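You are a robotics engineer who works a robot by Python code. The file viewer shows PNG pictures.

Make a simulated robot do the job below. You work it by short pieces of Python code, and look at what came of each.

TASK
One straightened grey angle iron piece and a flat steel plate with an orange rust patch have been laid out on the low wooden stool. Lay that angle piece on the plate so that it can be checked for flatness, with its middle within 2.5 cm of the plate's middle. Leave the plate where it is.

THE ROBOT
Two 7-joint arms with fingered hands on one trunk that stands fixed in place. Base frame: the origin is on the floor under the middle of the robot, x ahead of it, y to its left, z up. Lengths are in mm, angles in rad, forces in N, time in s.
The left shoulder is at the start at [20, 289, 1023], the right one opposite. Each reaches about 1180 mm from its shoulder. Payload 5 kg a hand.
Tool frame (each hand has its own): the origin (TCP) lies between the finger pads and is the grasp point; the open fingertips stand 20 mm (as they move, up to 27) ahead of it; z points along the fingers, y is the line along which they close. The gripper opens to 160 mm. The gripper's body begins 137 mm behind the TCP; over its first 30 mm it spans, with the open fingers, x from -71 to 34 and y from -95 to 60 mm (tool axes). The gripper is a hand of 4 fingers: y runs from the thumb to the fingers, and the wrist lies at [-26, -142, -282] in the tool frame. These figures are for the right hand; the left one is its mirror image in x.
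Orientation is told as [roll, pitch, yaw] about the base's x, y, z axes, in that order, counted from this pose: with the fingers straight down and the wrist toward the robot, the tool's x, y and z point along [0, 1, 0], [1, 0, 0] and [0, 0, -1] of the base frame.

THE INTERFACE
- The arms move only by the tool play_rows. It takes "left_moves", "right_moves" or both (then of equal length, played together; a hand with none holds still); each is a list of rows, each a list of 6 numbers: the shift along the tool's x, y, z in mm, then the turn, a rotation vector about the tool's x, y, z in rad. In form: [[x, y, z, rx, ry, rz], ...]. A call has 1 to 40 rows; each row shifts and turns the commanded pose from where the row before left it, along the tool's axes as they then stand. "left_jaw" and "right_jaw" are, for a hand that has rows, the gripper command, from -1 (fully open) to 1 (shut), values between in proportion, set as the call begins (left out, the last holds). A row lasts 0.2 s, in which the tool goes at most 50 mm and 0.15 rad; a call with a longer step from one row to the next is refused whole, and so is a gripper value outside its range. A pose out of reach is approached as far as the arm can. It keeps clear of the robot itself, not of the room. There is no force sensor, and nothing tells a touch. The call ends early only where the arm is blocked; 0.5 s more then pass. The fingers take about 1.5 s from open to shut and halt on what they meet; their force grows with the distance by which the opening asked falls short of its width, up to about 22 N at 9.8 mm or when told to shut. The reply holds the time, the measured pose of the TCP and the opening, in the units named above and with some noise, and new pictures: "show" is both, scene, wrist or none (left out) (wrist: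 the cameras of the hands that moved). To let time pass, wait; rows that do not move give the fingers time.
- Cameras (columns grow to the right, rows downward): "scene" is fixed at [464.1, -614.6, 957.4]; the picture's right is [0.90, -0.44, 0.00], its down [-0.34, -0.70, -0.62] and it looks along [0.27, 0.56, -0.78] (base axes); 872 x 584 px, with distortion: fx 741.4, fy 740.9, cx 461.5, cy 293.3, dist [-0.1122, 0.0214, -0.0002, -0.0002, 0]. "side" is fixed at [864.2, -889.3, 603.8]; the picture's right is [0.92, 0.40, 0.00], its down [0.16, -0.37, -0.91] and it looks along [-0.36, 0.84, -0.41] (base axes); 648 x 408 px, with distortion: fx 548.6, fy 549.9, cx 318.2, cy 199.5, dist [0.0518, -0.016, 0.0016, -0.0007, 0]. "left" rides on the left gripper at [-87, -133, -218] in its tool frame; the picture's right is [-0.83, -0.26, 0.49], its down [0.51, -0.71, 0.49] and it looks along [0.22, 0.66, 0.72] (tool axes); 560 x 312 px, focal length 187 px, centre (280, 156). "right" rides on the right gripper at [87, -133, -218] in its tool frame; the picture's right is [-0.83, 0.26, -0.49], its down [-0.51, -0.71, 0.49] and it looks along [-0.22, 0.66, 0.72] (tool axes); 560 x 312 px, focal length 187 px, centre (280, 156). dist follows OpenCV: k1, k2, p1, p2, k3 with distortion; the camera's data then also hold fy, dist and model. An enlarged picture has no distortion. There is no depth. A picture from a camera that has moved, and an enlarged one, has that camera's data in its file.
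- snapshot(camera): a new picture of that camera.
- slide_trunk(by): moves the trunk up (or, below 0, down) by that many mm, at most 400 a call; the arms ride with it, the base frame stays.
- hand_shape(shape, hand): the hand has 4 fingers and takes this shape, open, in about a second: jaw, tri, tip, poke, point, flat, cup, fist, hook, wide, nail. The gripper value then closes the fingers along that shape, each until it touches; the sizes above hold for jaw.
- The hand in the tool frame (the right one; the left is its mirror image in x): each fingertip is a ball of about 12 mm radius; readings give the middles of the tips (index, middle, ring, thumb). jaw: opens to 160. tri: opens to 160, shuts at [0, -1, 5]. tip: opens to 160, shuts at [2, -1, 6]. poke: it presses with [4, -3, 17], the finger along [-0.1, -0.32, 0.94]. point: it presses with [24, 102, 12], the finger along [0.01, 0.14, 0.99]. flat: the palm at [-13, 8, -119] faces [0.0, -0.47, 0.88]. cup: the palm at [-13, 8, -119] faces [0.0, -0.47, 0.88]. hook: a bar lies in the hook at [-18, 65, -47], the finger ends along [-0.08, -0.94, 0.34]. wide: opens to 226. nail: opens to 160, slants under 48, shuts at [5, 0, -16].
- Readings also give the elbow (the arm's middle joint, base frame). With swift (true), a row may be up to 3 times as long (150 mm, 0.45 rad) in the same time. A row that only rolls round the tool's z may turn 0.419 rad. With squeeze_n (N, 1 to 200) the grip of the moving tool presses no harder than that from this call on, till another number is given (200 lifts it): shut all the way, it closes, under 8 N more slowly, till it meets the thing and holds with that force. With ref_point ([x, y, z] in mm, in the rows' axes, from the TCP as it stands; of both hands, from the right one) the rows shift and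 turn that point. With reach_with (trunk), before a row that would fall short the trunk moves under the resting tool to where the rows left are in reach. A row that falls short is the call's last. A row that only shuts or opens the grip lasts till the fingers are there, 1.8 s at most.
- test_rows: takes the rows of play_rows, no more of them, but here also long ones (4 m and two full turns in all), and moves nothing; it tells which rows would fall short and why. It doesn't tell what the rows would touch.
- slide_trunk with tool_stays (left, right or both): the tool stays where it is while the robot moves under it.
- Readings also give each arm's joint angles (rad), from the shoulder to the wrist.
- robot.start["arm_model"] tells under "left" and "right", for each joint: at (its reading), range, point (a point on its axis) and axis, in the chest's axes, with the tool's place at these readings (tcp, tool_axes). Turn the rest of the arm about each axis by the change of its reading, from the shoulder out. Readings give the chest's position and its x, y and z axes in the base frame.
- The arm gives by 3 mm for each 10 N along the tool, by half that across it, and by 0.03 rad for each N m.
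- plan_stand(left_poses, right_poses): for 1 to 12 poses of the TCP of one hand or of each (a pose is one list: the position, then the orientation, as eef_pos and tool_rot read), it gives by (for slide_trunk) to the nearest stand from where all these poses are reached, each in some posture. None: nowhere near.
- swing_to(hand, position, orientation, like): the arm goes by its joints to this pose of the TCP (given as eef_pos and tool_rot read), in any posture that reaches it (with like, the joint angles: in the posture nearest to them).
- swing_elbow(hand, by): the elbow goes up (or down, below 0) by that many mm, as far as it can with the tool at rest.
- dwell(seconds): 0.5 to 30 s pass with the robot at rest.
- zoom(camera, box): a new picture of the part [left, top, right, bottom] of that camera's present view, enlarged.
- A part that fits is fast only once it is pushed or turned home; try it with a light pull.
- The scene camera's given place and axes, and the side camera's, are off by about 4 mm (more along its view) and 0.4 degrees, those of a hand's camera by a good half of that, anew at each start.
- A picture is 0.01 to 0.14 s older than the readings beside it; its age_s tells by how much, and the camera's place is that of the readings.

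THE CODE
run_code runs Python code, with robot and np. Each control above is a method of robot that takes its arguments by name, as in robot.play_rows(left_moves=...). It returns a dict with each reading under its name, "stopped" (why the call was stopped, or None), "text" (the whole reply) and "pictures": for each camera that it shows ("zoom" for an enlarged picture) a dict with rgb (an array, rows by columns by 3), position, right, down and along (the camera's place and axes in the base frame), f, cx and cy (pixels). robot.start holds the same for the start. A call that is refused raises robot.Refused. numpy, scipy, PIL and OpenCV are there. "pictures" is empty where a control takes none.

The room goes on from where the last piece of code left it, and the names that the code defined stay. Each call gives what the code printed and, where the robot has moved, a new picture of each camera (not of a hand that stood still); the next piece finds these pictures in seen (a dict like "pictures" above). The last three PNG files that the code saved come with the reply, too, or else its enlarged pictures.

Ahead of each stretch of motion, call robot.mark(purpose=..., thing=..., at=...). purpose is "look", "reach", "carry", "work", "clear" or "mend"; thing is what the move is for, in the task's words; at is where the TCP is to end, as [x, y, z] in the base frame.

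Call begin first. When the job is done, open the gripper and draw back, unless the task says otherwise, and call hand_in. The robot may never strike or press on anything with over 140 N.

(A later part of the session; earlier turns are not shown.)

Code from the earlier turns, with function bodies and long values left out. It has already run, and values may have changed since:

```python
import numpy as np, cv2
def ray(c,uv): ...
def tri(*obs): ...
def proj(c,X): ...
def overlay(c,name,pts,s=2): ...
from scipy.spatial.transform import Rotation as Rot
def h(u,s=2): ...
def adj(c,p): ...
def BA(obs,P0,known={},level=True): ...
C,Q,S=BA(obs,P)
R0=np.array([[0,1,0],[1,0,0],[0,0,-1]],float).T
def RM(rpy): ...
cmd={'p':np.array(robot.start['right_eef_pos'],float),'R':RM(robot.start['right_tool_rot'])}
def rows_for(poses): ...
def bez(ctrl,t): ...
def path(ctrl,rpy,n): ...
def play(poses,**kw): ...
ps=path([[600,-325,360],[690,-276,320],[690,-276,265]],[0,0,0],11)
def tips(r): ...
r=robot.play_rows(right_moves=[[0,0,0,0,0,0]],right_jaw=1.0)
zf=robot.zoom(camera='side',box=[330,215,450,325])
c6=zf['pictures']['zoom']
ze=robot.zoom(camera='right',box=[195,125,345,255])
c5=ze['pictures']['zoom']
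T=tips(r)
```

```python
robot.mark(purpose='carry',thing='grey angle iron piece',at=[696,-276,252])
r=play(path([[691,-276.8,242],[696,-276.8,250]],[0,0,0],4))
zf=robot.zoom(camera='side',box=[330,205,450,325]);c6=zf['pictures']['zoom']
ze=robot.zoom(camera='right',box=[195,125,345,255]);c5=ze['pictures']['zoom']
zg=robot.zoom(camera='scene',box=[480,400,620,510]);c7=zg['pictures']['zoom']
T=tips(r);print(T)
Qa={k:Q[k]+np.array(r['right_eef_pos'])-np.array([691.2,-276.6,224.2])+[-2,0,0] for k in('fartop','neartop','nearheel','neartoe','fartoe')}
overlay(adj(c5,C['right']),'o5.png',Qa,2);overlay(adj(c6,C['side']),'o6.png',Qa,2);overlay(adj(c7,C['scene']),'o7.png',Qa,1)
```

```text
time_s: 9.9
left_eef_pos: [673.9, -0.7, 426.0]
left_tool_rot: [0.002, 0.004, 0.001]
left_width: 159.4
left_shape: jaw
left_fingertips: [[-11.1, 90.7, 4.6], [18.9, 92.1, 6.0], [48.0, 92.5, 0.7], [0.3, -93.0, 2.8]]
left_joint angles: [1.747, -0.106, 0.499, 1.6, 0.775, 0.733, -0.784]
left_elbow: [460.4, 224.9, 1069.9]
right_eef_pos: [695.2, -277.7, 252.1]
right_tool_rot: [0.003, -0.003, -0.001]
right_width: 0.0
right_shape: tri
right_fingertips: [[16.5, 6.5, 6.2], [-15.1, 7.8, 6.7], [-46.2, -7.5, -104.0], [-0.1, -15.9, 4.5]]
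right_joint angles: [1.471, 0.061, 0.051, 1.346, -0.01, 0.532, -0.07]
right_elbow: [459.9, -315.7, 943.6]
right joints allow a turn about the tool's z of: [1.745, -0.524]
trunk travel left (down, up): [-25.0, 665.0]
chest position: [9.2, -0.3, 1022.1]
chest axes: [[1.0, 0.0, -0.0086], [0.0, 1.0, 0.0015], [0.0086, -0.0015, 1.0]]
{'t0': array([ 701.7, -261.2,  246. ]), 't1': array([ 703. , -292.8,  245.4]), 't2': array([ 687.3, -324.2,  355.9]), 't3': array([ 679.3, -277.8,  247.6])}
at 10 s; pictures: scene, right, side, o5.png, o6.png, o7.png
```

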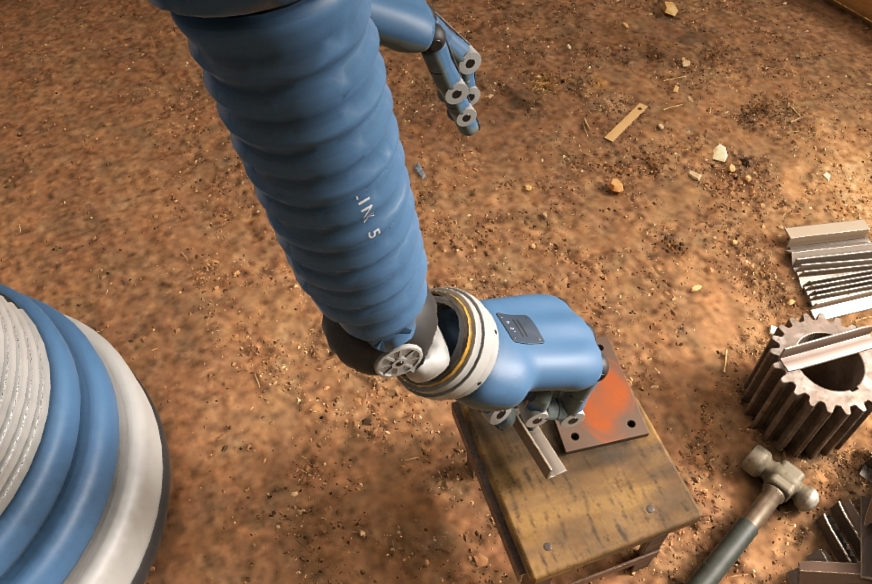

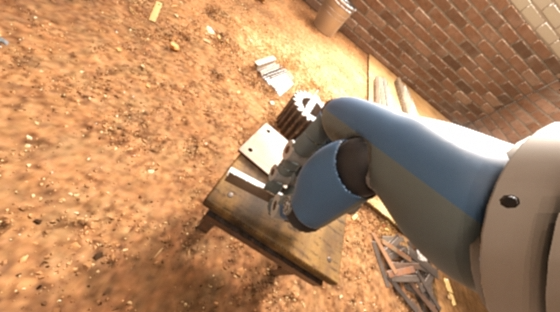

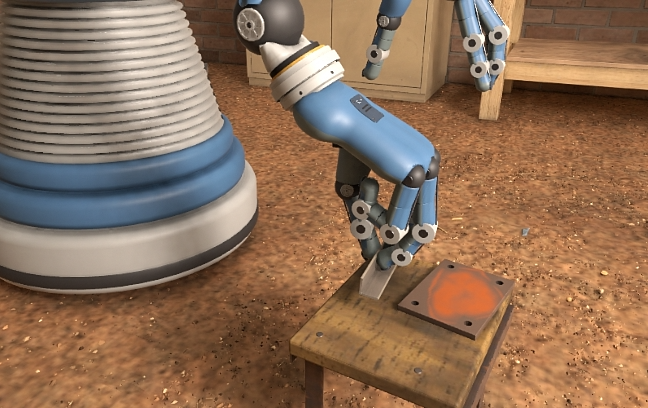

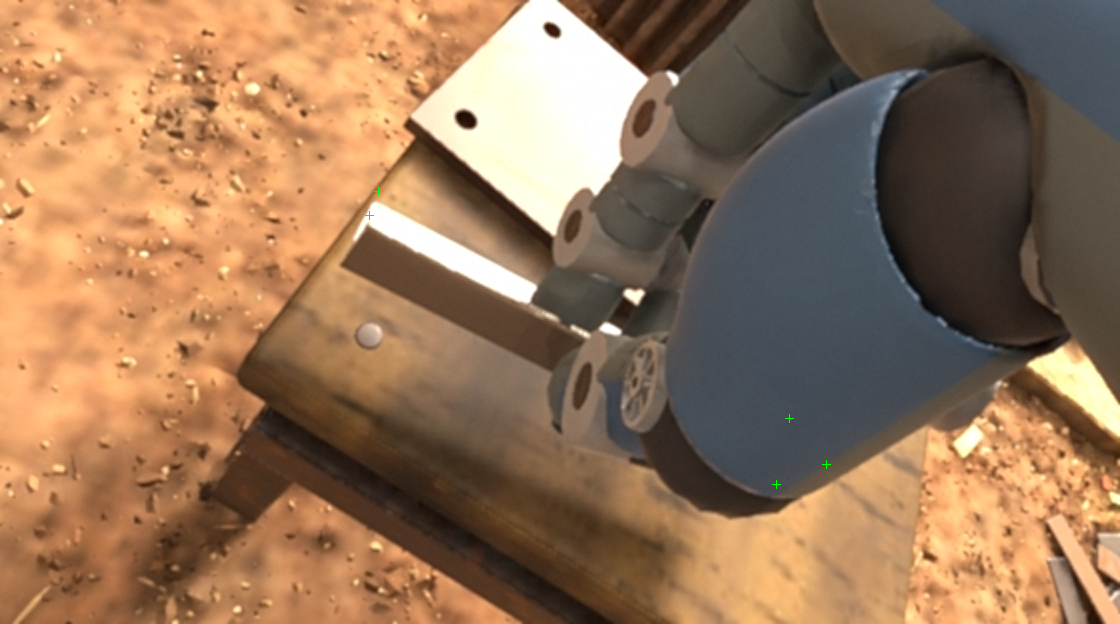

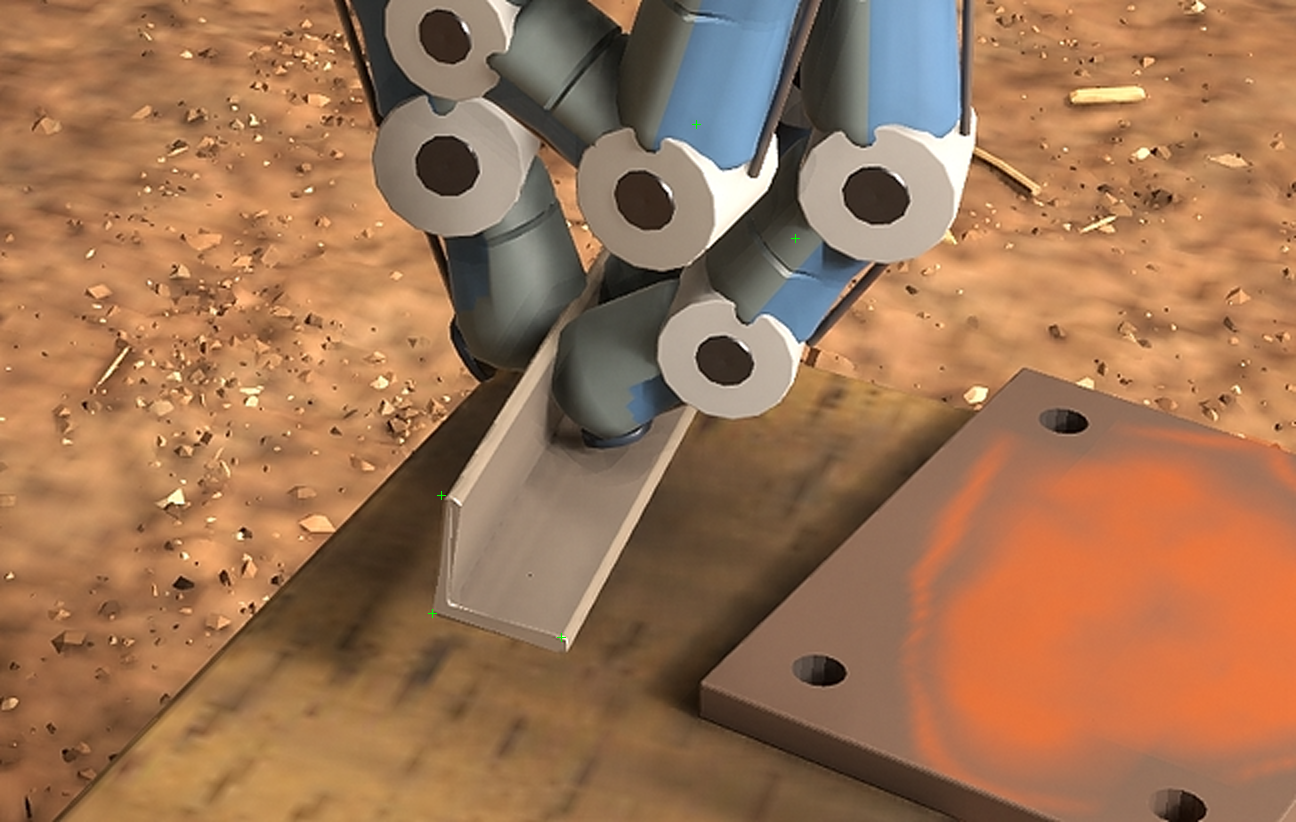

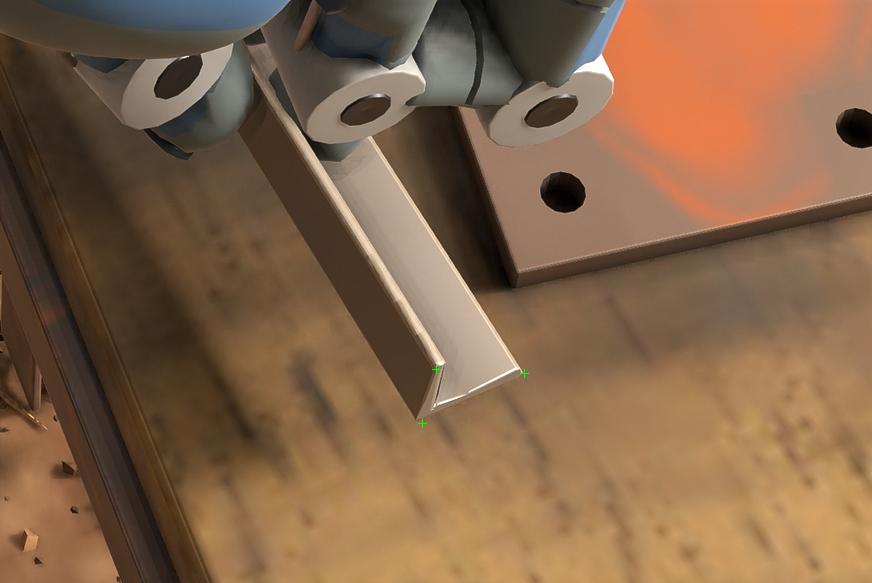

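```python
a5,a6,a7=adj(c5,C['right']),adj(c6,C['side']),adj(c7,C['scene'])
H={}
for k,u,v in(('top',(454,498),(440,363)),('heel',(434,613),(418,421)),('toe',(567,641),(522,371))):
    H[k],e=tri((a6,h(u)),(a7,v));print(k,H[k],e)
def onz(c,u,z):
    p,d=ray(c,u);return p+d*(z-p[2])/d[2]
def ony(c,u,y):
    p,d=ray(c,u);return p+d*(y-p[1])/d[1]
print('far heel',ony(a5,h((342,264)),H['heel'][1]+158.7),'far toe',ony(a5,h((375,202)),H['heel'][1]+158.7))
pc=np.mean([Q[k] for k in('hA','hB','hC','hD')],axis=0);ax=Q['hA']+Q['hB']-Q['hC']-Q['hD']
print(pc,np.arctan2(-ax[0],ax[1]))
```

```text
top [ 693.5 -355.1  251.1] [0.2, 0.2]
heel [ 690.9 -355.3  226.9] [0.1, 0.1]
toe [ 715.3 -355.4  227.7] [0.2, 0.2]
far heel [ 657.  -196.6  286.5] far toe [ 682.9 -196.6  273.8]
[ 796.8 -270.9  206.8] -0.2201301418263583
at 10 s; pictures: none, as the robot has not moved
```

```python
print('far heel',onz(a5,h((342,264)),226.7),'far toe',onz(a5,h((375,202)),228))
rpy=[0,-0.04,-0.24];tgt=np.array([791.5,-270.8,229.2])
ps=path([[735,-275,266],[791.5,-270.8,264],tgt+[0,0,11]],rpy,8)
ps+=[(tgt+[0,0,dz],RM(rpy)) for dz in(6,2.5,0)]
print(robot.test_rows(right_moves=rows_for(ps))['text'])
robot.mark(purpose='carry',thing='grey angle iron piece',at=[791,-271,231])
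r=play(ps)
zf=robot.zoom(camera='side',box=[390,230,525,345]);c6=zf['pictures']['zoom']
ze=robot.zoom(camera='right',box=[195,125,345,255]);c5=ze['pictures']['zoom']
zg=robot.zoom(camera='scene',box=[540,370,680,475]);c7=zg['pictures']['zoom']
a5,a6,a7=adj(c5,C['right']),adj(c6,C['side']),adj(c7,C['scene'])
Qp={k:Q[k] for k in('A','B','C','D','hA','hB','hC','hD')}
overlay(a5,'o5.png',Qp,2);overlay(a6,'o6.png',Qp,2);overlay(a7,'o7.png',Qp,1)
```

```text
far heel [ 688.7 -198.8  226.7] far toe [ 711.7 -198.2  228. ]
every row is in reach
right fingertips at the last pose, as now bent (base frame): [[802.0, -257.0, 227.0], [796.0, -287.0, 227.0], [769.0, -313.0, 336.0], [776.0, -267.0, 228.0]]
time_s: 12.7
left_eef_pos: [673.8, -0.8, 426.1]
left_tool_rot: [0.002, 0.004, 0.001]
left_width: 159.4
left_shape: jaw
left_fingertips: [[-11.1, 90.7, 4.6], [18.9, 92.1, 6.0], [48.0, 92.5, 0.7], [0.3, -93.0, 2.8]]
left_joint angles: [1.747, -0.108, 0.499, 1.6, 0.775, 0.733, -0.784]
left_elbow: [460.4, 224.9, 1069.9]
right_eef_pos: [792.4, -270.1, 232.0]
right_tool_rot: [-0.001, -0.043, -0.239]
right_width: 0.0
right_shape: tri
right_fingertips: [[16.5, 6.5, 6.2], [-15.1, 7.8, 6.7], [-46.2, -7.5, -104.0], [-0.1, -15.9, 4.5]]
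right_joint angles: [1.328, -0.119, -0.157, 0.953, 0.513, 0.307, -0.108]
right_elbow: [440.8, -239.7, 885.6]
right joints allow a turn about the tool's z of: [0.0, -0.349]
trunk travel left (down, up): [-25.0, 665.0]
chest position: [9.4, 0.1, 1022.1]
chest axes: [[1.0, 0.0001, -0.0088], [0.0, 1.0, 0.0011], [0.0088, -0.0011, 1.0]]
at 13 s; pictures: scene, right, side, o5.png, o6.png, o7.png
```

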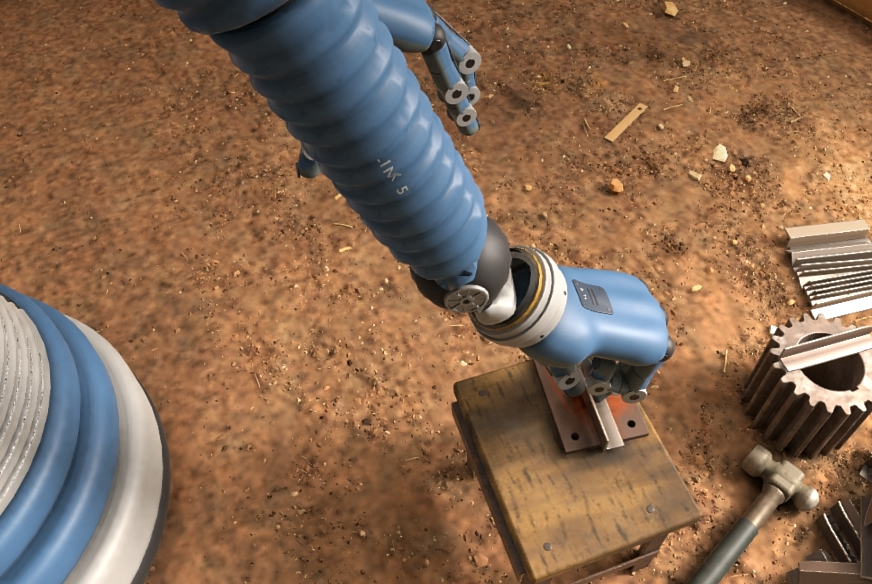

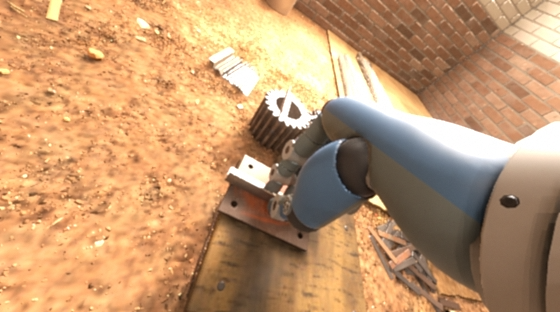

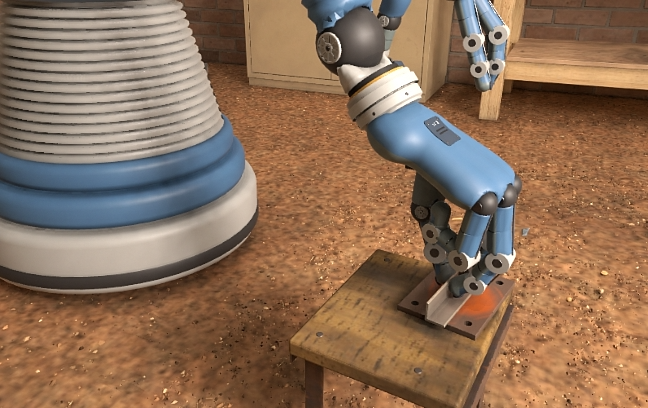

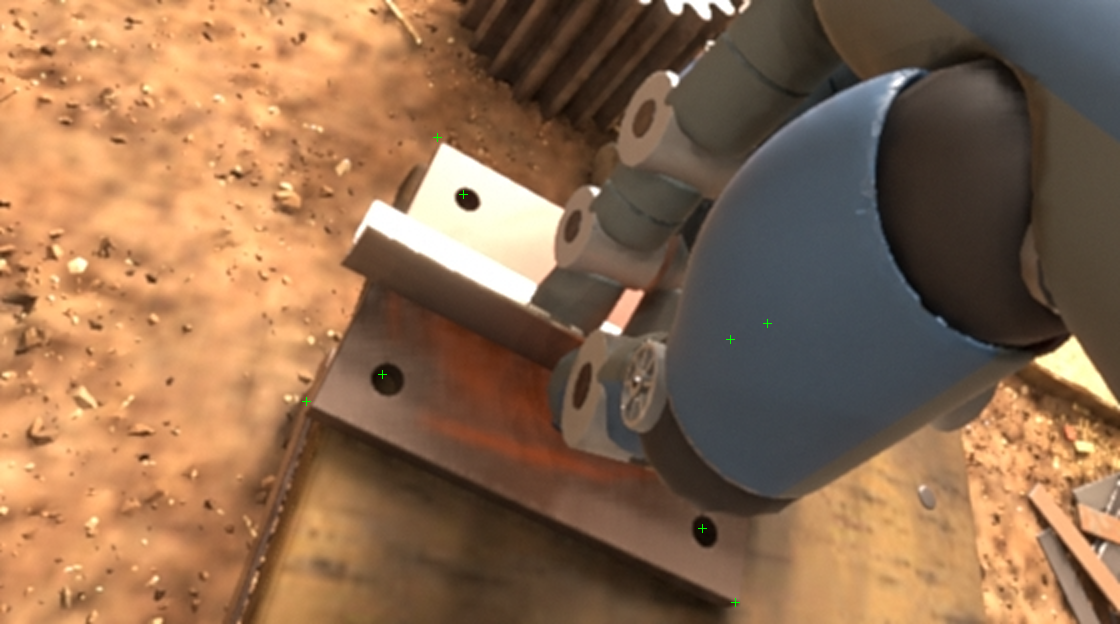

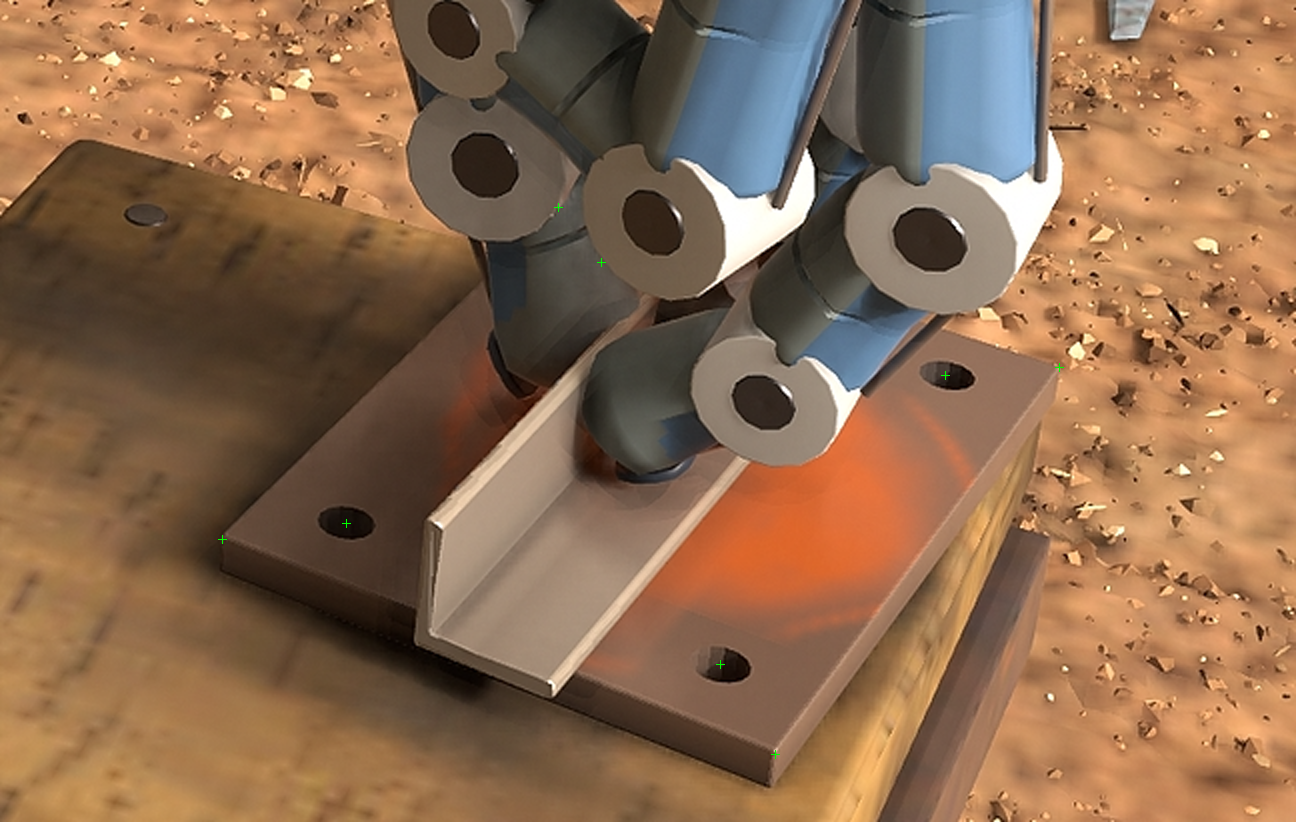

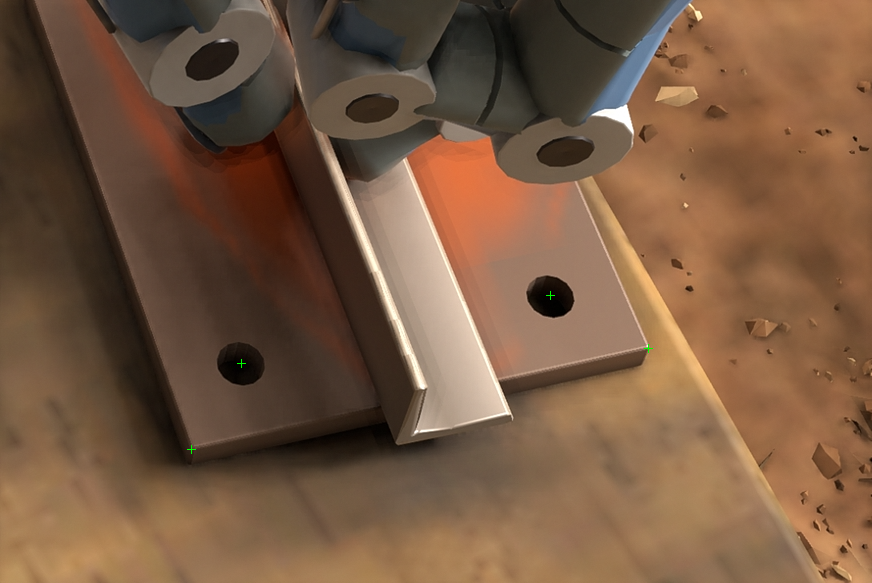

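```python
for k,u,v in(('top',(435,520),(420,391)),('heel',(416,644),(397,444)),('toe',(552,685),(511,415)),('toebot',(552,697),(511,421)),('D',(223,540),(190,450)),('C',(775,752),(647,347))):
    H[k],e=tri((a6,h(u)),(a7,v));print(k,H[k],e)
```

```text
top [ 771.8 -346.5  231.7] [0.7, 0.7]
heel [ 771.  -345.7  206.8] [0.1, 0.1]
toe [ 794.4 -351.3  209.4] [0.1, 0.1]
toebot [ 794.7 -351.7  207.3] [0.2, 0.2]
D [ 732.9 -327.8  205.3] [0.2, 0.2]
C [ 830.1 -349.5  205.8] [0.1, 0.1]
at 13 s; pictures: none, as the robot has not moved
```

```python
robot.mark(purpose='clear',thing='grey angle iron piece',at=[640,-320,370])
r=robot.play_rows(right_moves=[[0,0,0,0,0,0]],right_jaw=0.55);print(r['right_width'],r['right_fingertips'],r['stopped'])
r=play(path([[791.5,-270.8,330],[740,-290,360],[640,-320,370]],[0,0,-0.1],9),right_jaw=-1.0)
zf=robot.zoom(camera='side',box=[385,235,525,345]);c6=zf['pictures']['zoom']
zg=robot.zoom(camera='scene',box=[505,320,690,470]);c7=zg['pictures']['zoom']
a6,a7=adj(c6,C['side']),adj(c7,C['scene'])
overlay(a6,'o6.png',Qp,2);overlay(a7,'o7.png',Qp,1)
```

```text
37.1 [[15.3, 29.7, 6.5], [-15.0, 29.6, 5.6], [-45.4, -11.5, -87.1], [0.5, -31.5, 4.3]] None
time_s: 16.7
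left_eef_pos: [673.9, -0.8, 426.0]
left_tool_rot: [0.002, 0.004, 0.001]
left_width: 159.4
left_shape: jaw
left_fingertips: [[-11.1, 90.7, 4.6], [18.9, 92.1, 6.0], [48.0, 92.5, 0.7], [0.3, -93.0, 2.8]]
left_joint angles: [1.747, -0.106, 0.499, 1.6, 0.775, 0.731, -0.784]
left_elbow: [460.4, 224.9, 1069.9]
right_eef_pos: [640.2, -320.9, 372.5]
right_tool_rot: [0.003, -0.009, -0.103]
right_width: 152.1
right_shape: tri
right_fingertips: [[15.3, 89.8, 6.0], [-14.7, 92.1, 6.9], [-45.4, -11.5, -87.1], [-0.1, -93.2, 3.1]]
right_joint angles: [1.759, 0.122, 0.01, 1.785, 0.024, 0.691, -0.049]
right_elbow: [461.9, -341.7, 1074.4]
right joints allow a turn about the tool's z of: [5.934, -0.698]
trunk travel left (down, up): [-25.0, 665.0]
chest position: [8.9, -0.6, 1022.1]
chest axes: [[1.0, 0.0001, -0.0083], [-0.0001, 1.0, 0.0017], [0.0083, -0.0017, 1.0]]
at 18 s; pictures: scene, right, side, o6.png, o7.png
```

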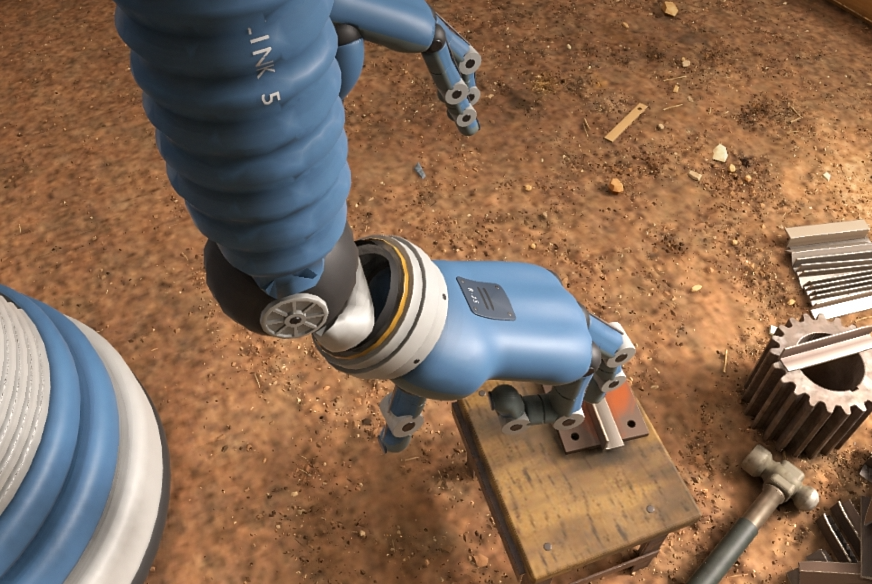

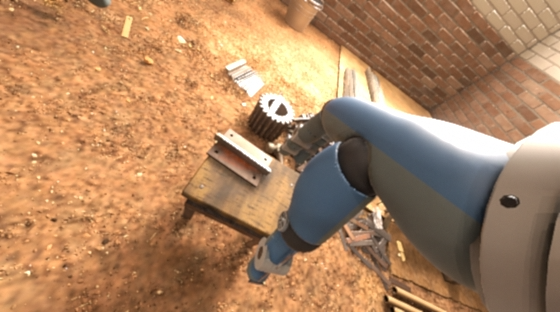

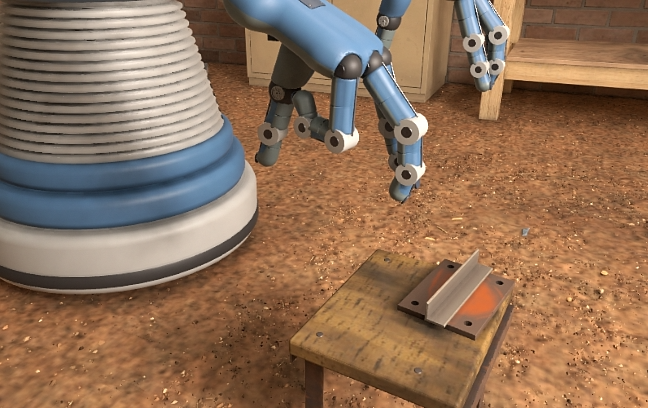

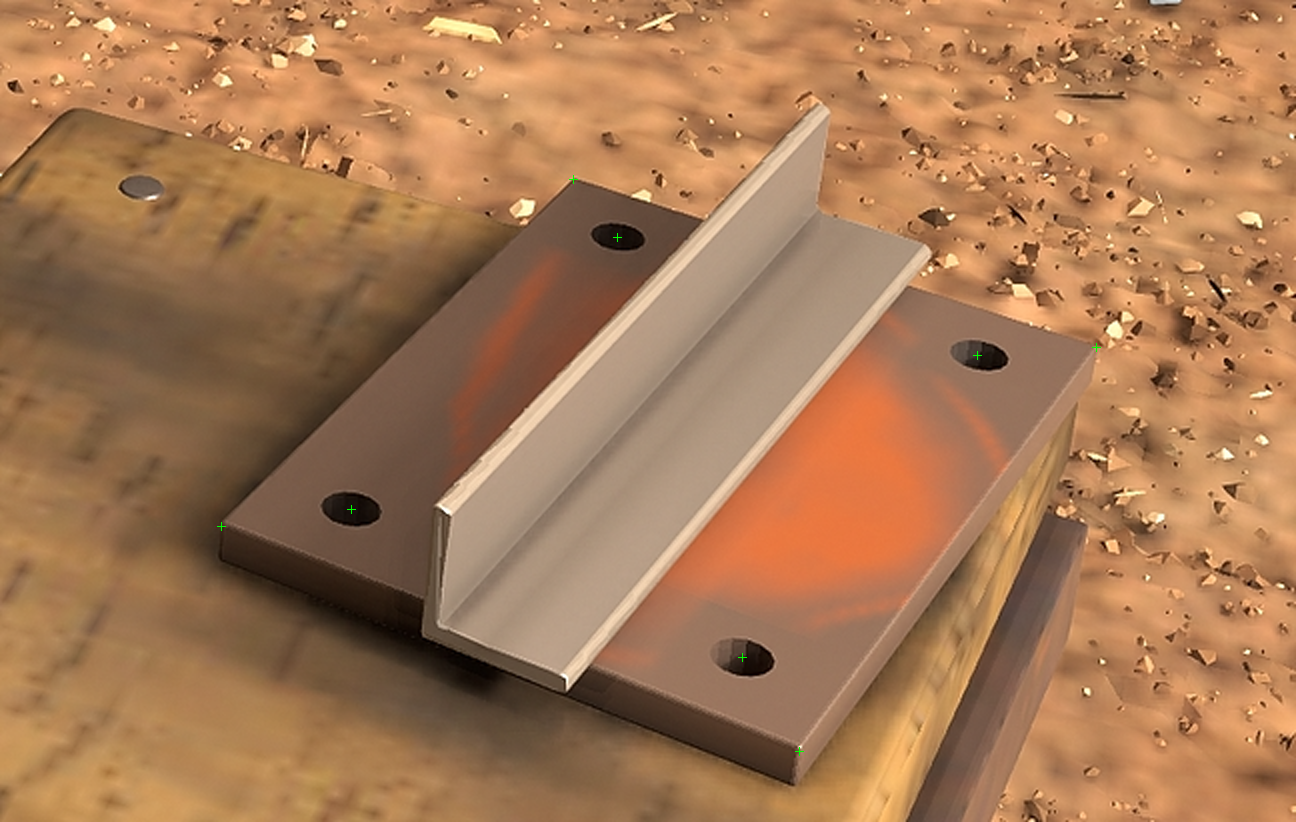

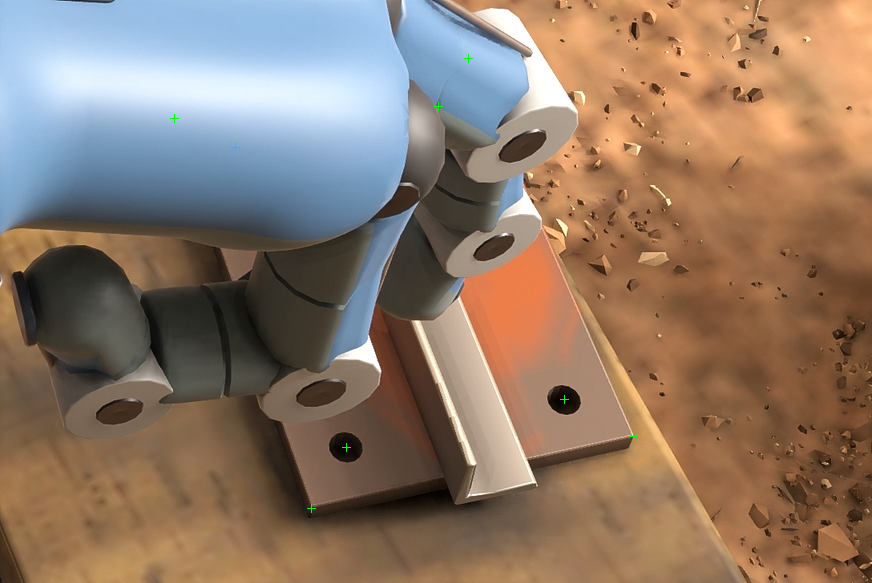

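```python
heel,e=tri((a6,h((423,636))),(a7,(454,504)));toe,e2=tri((a6,h((567,680))),(a7,(536,483)))
ft=onz(a6,h((928,246)),toe[2]);print(heel,e,toe,e2,ft,np.linalg.norm(ft-toe))
mid=(heel+ft)/2;print(mid,pc,np.linalg.norm((mid-pc)[:2]))
```

```text
[ 770.7 -345.3  206.4] [0.1, 0.1] [ 794.6 -351.1  209. ] [0.0, 0.0] [ 829.1 -194.9  209. ] 159.9360879927416
[ 799.9 -270.1  207.7] [ 796.8 -270.9  206.8] 3.1938126243006786
at 18 s; pictures: none, as the robot has not moved
```

Request:
hand_in()

```text
Handed in.
```

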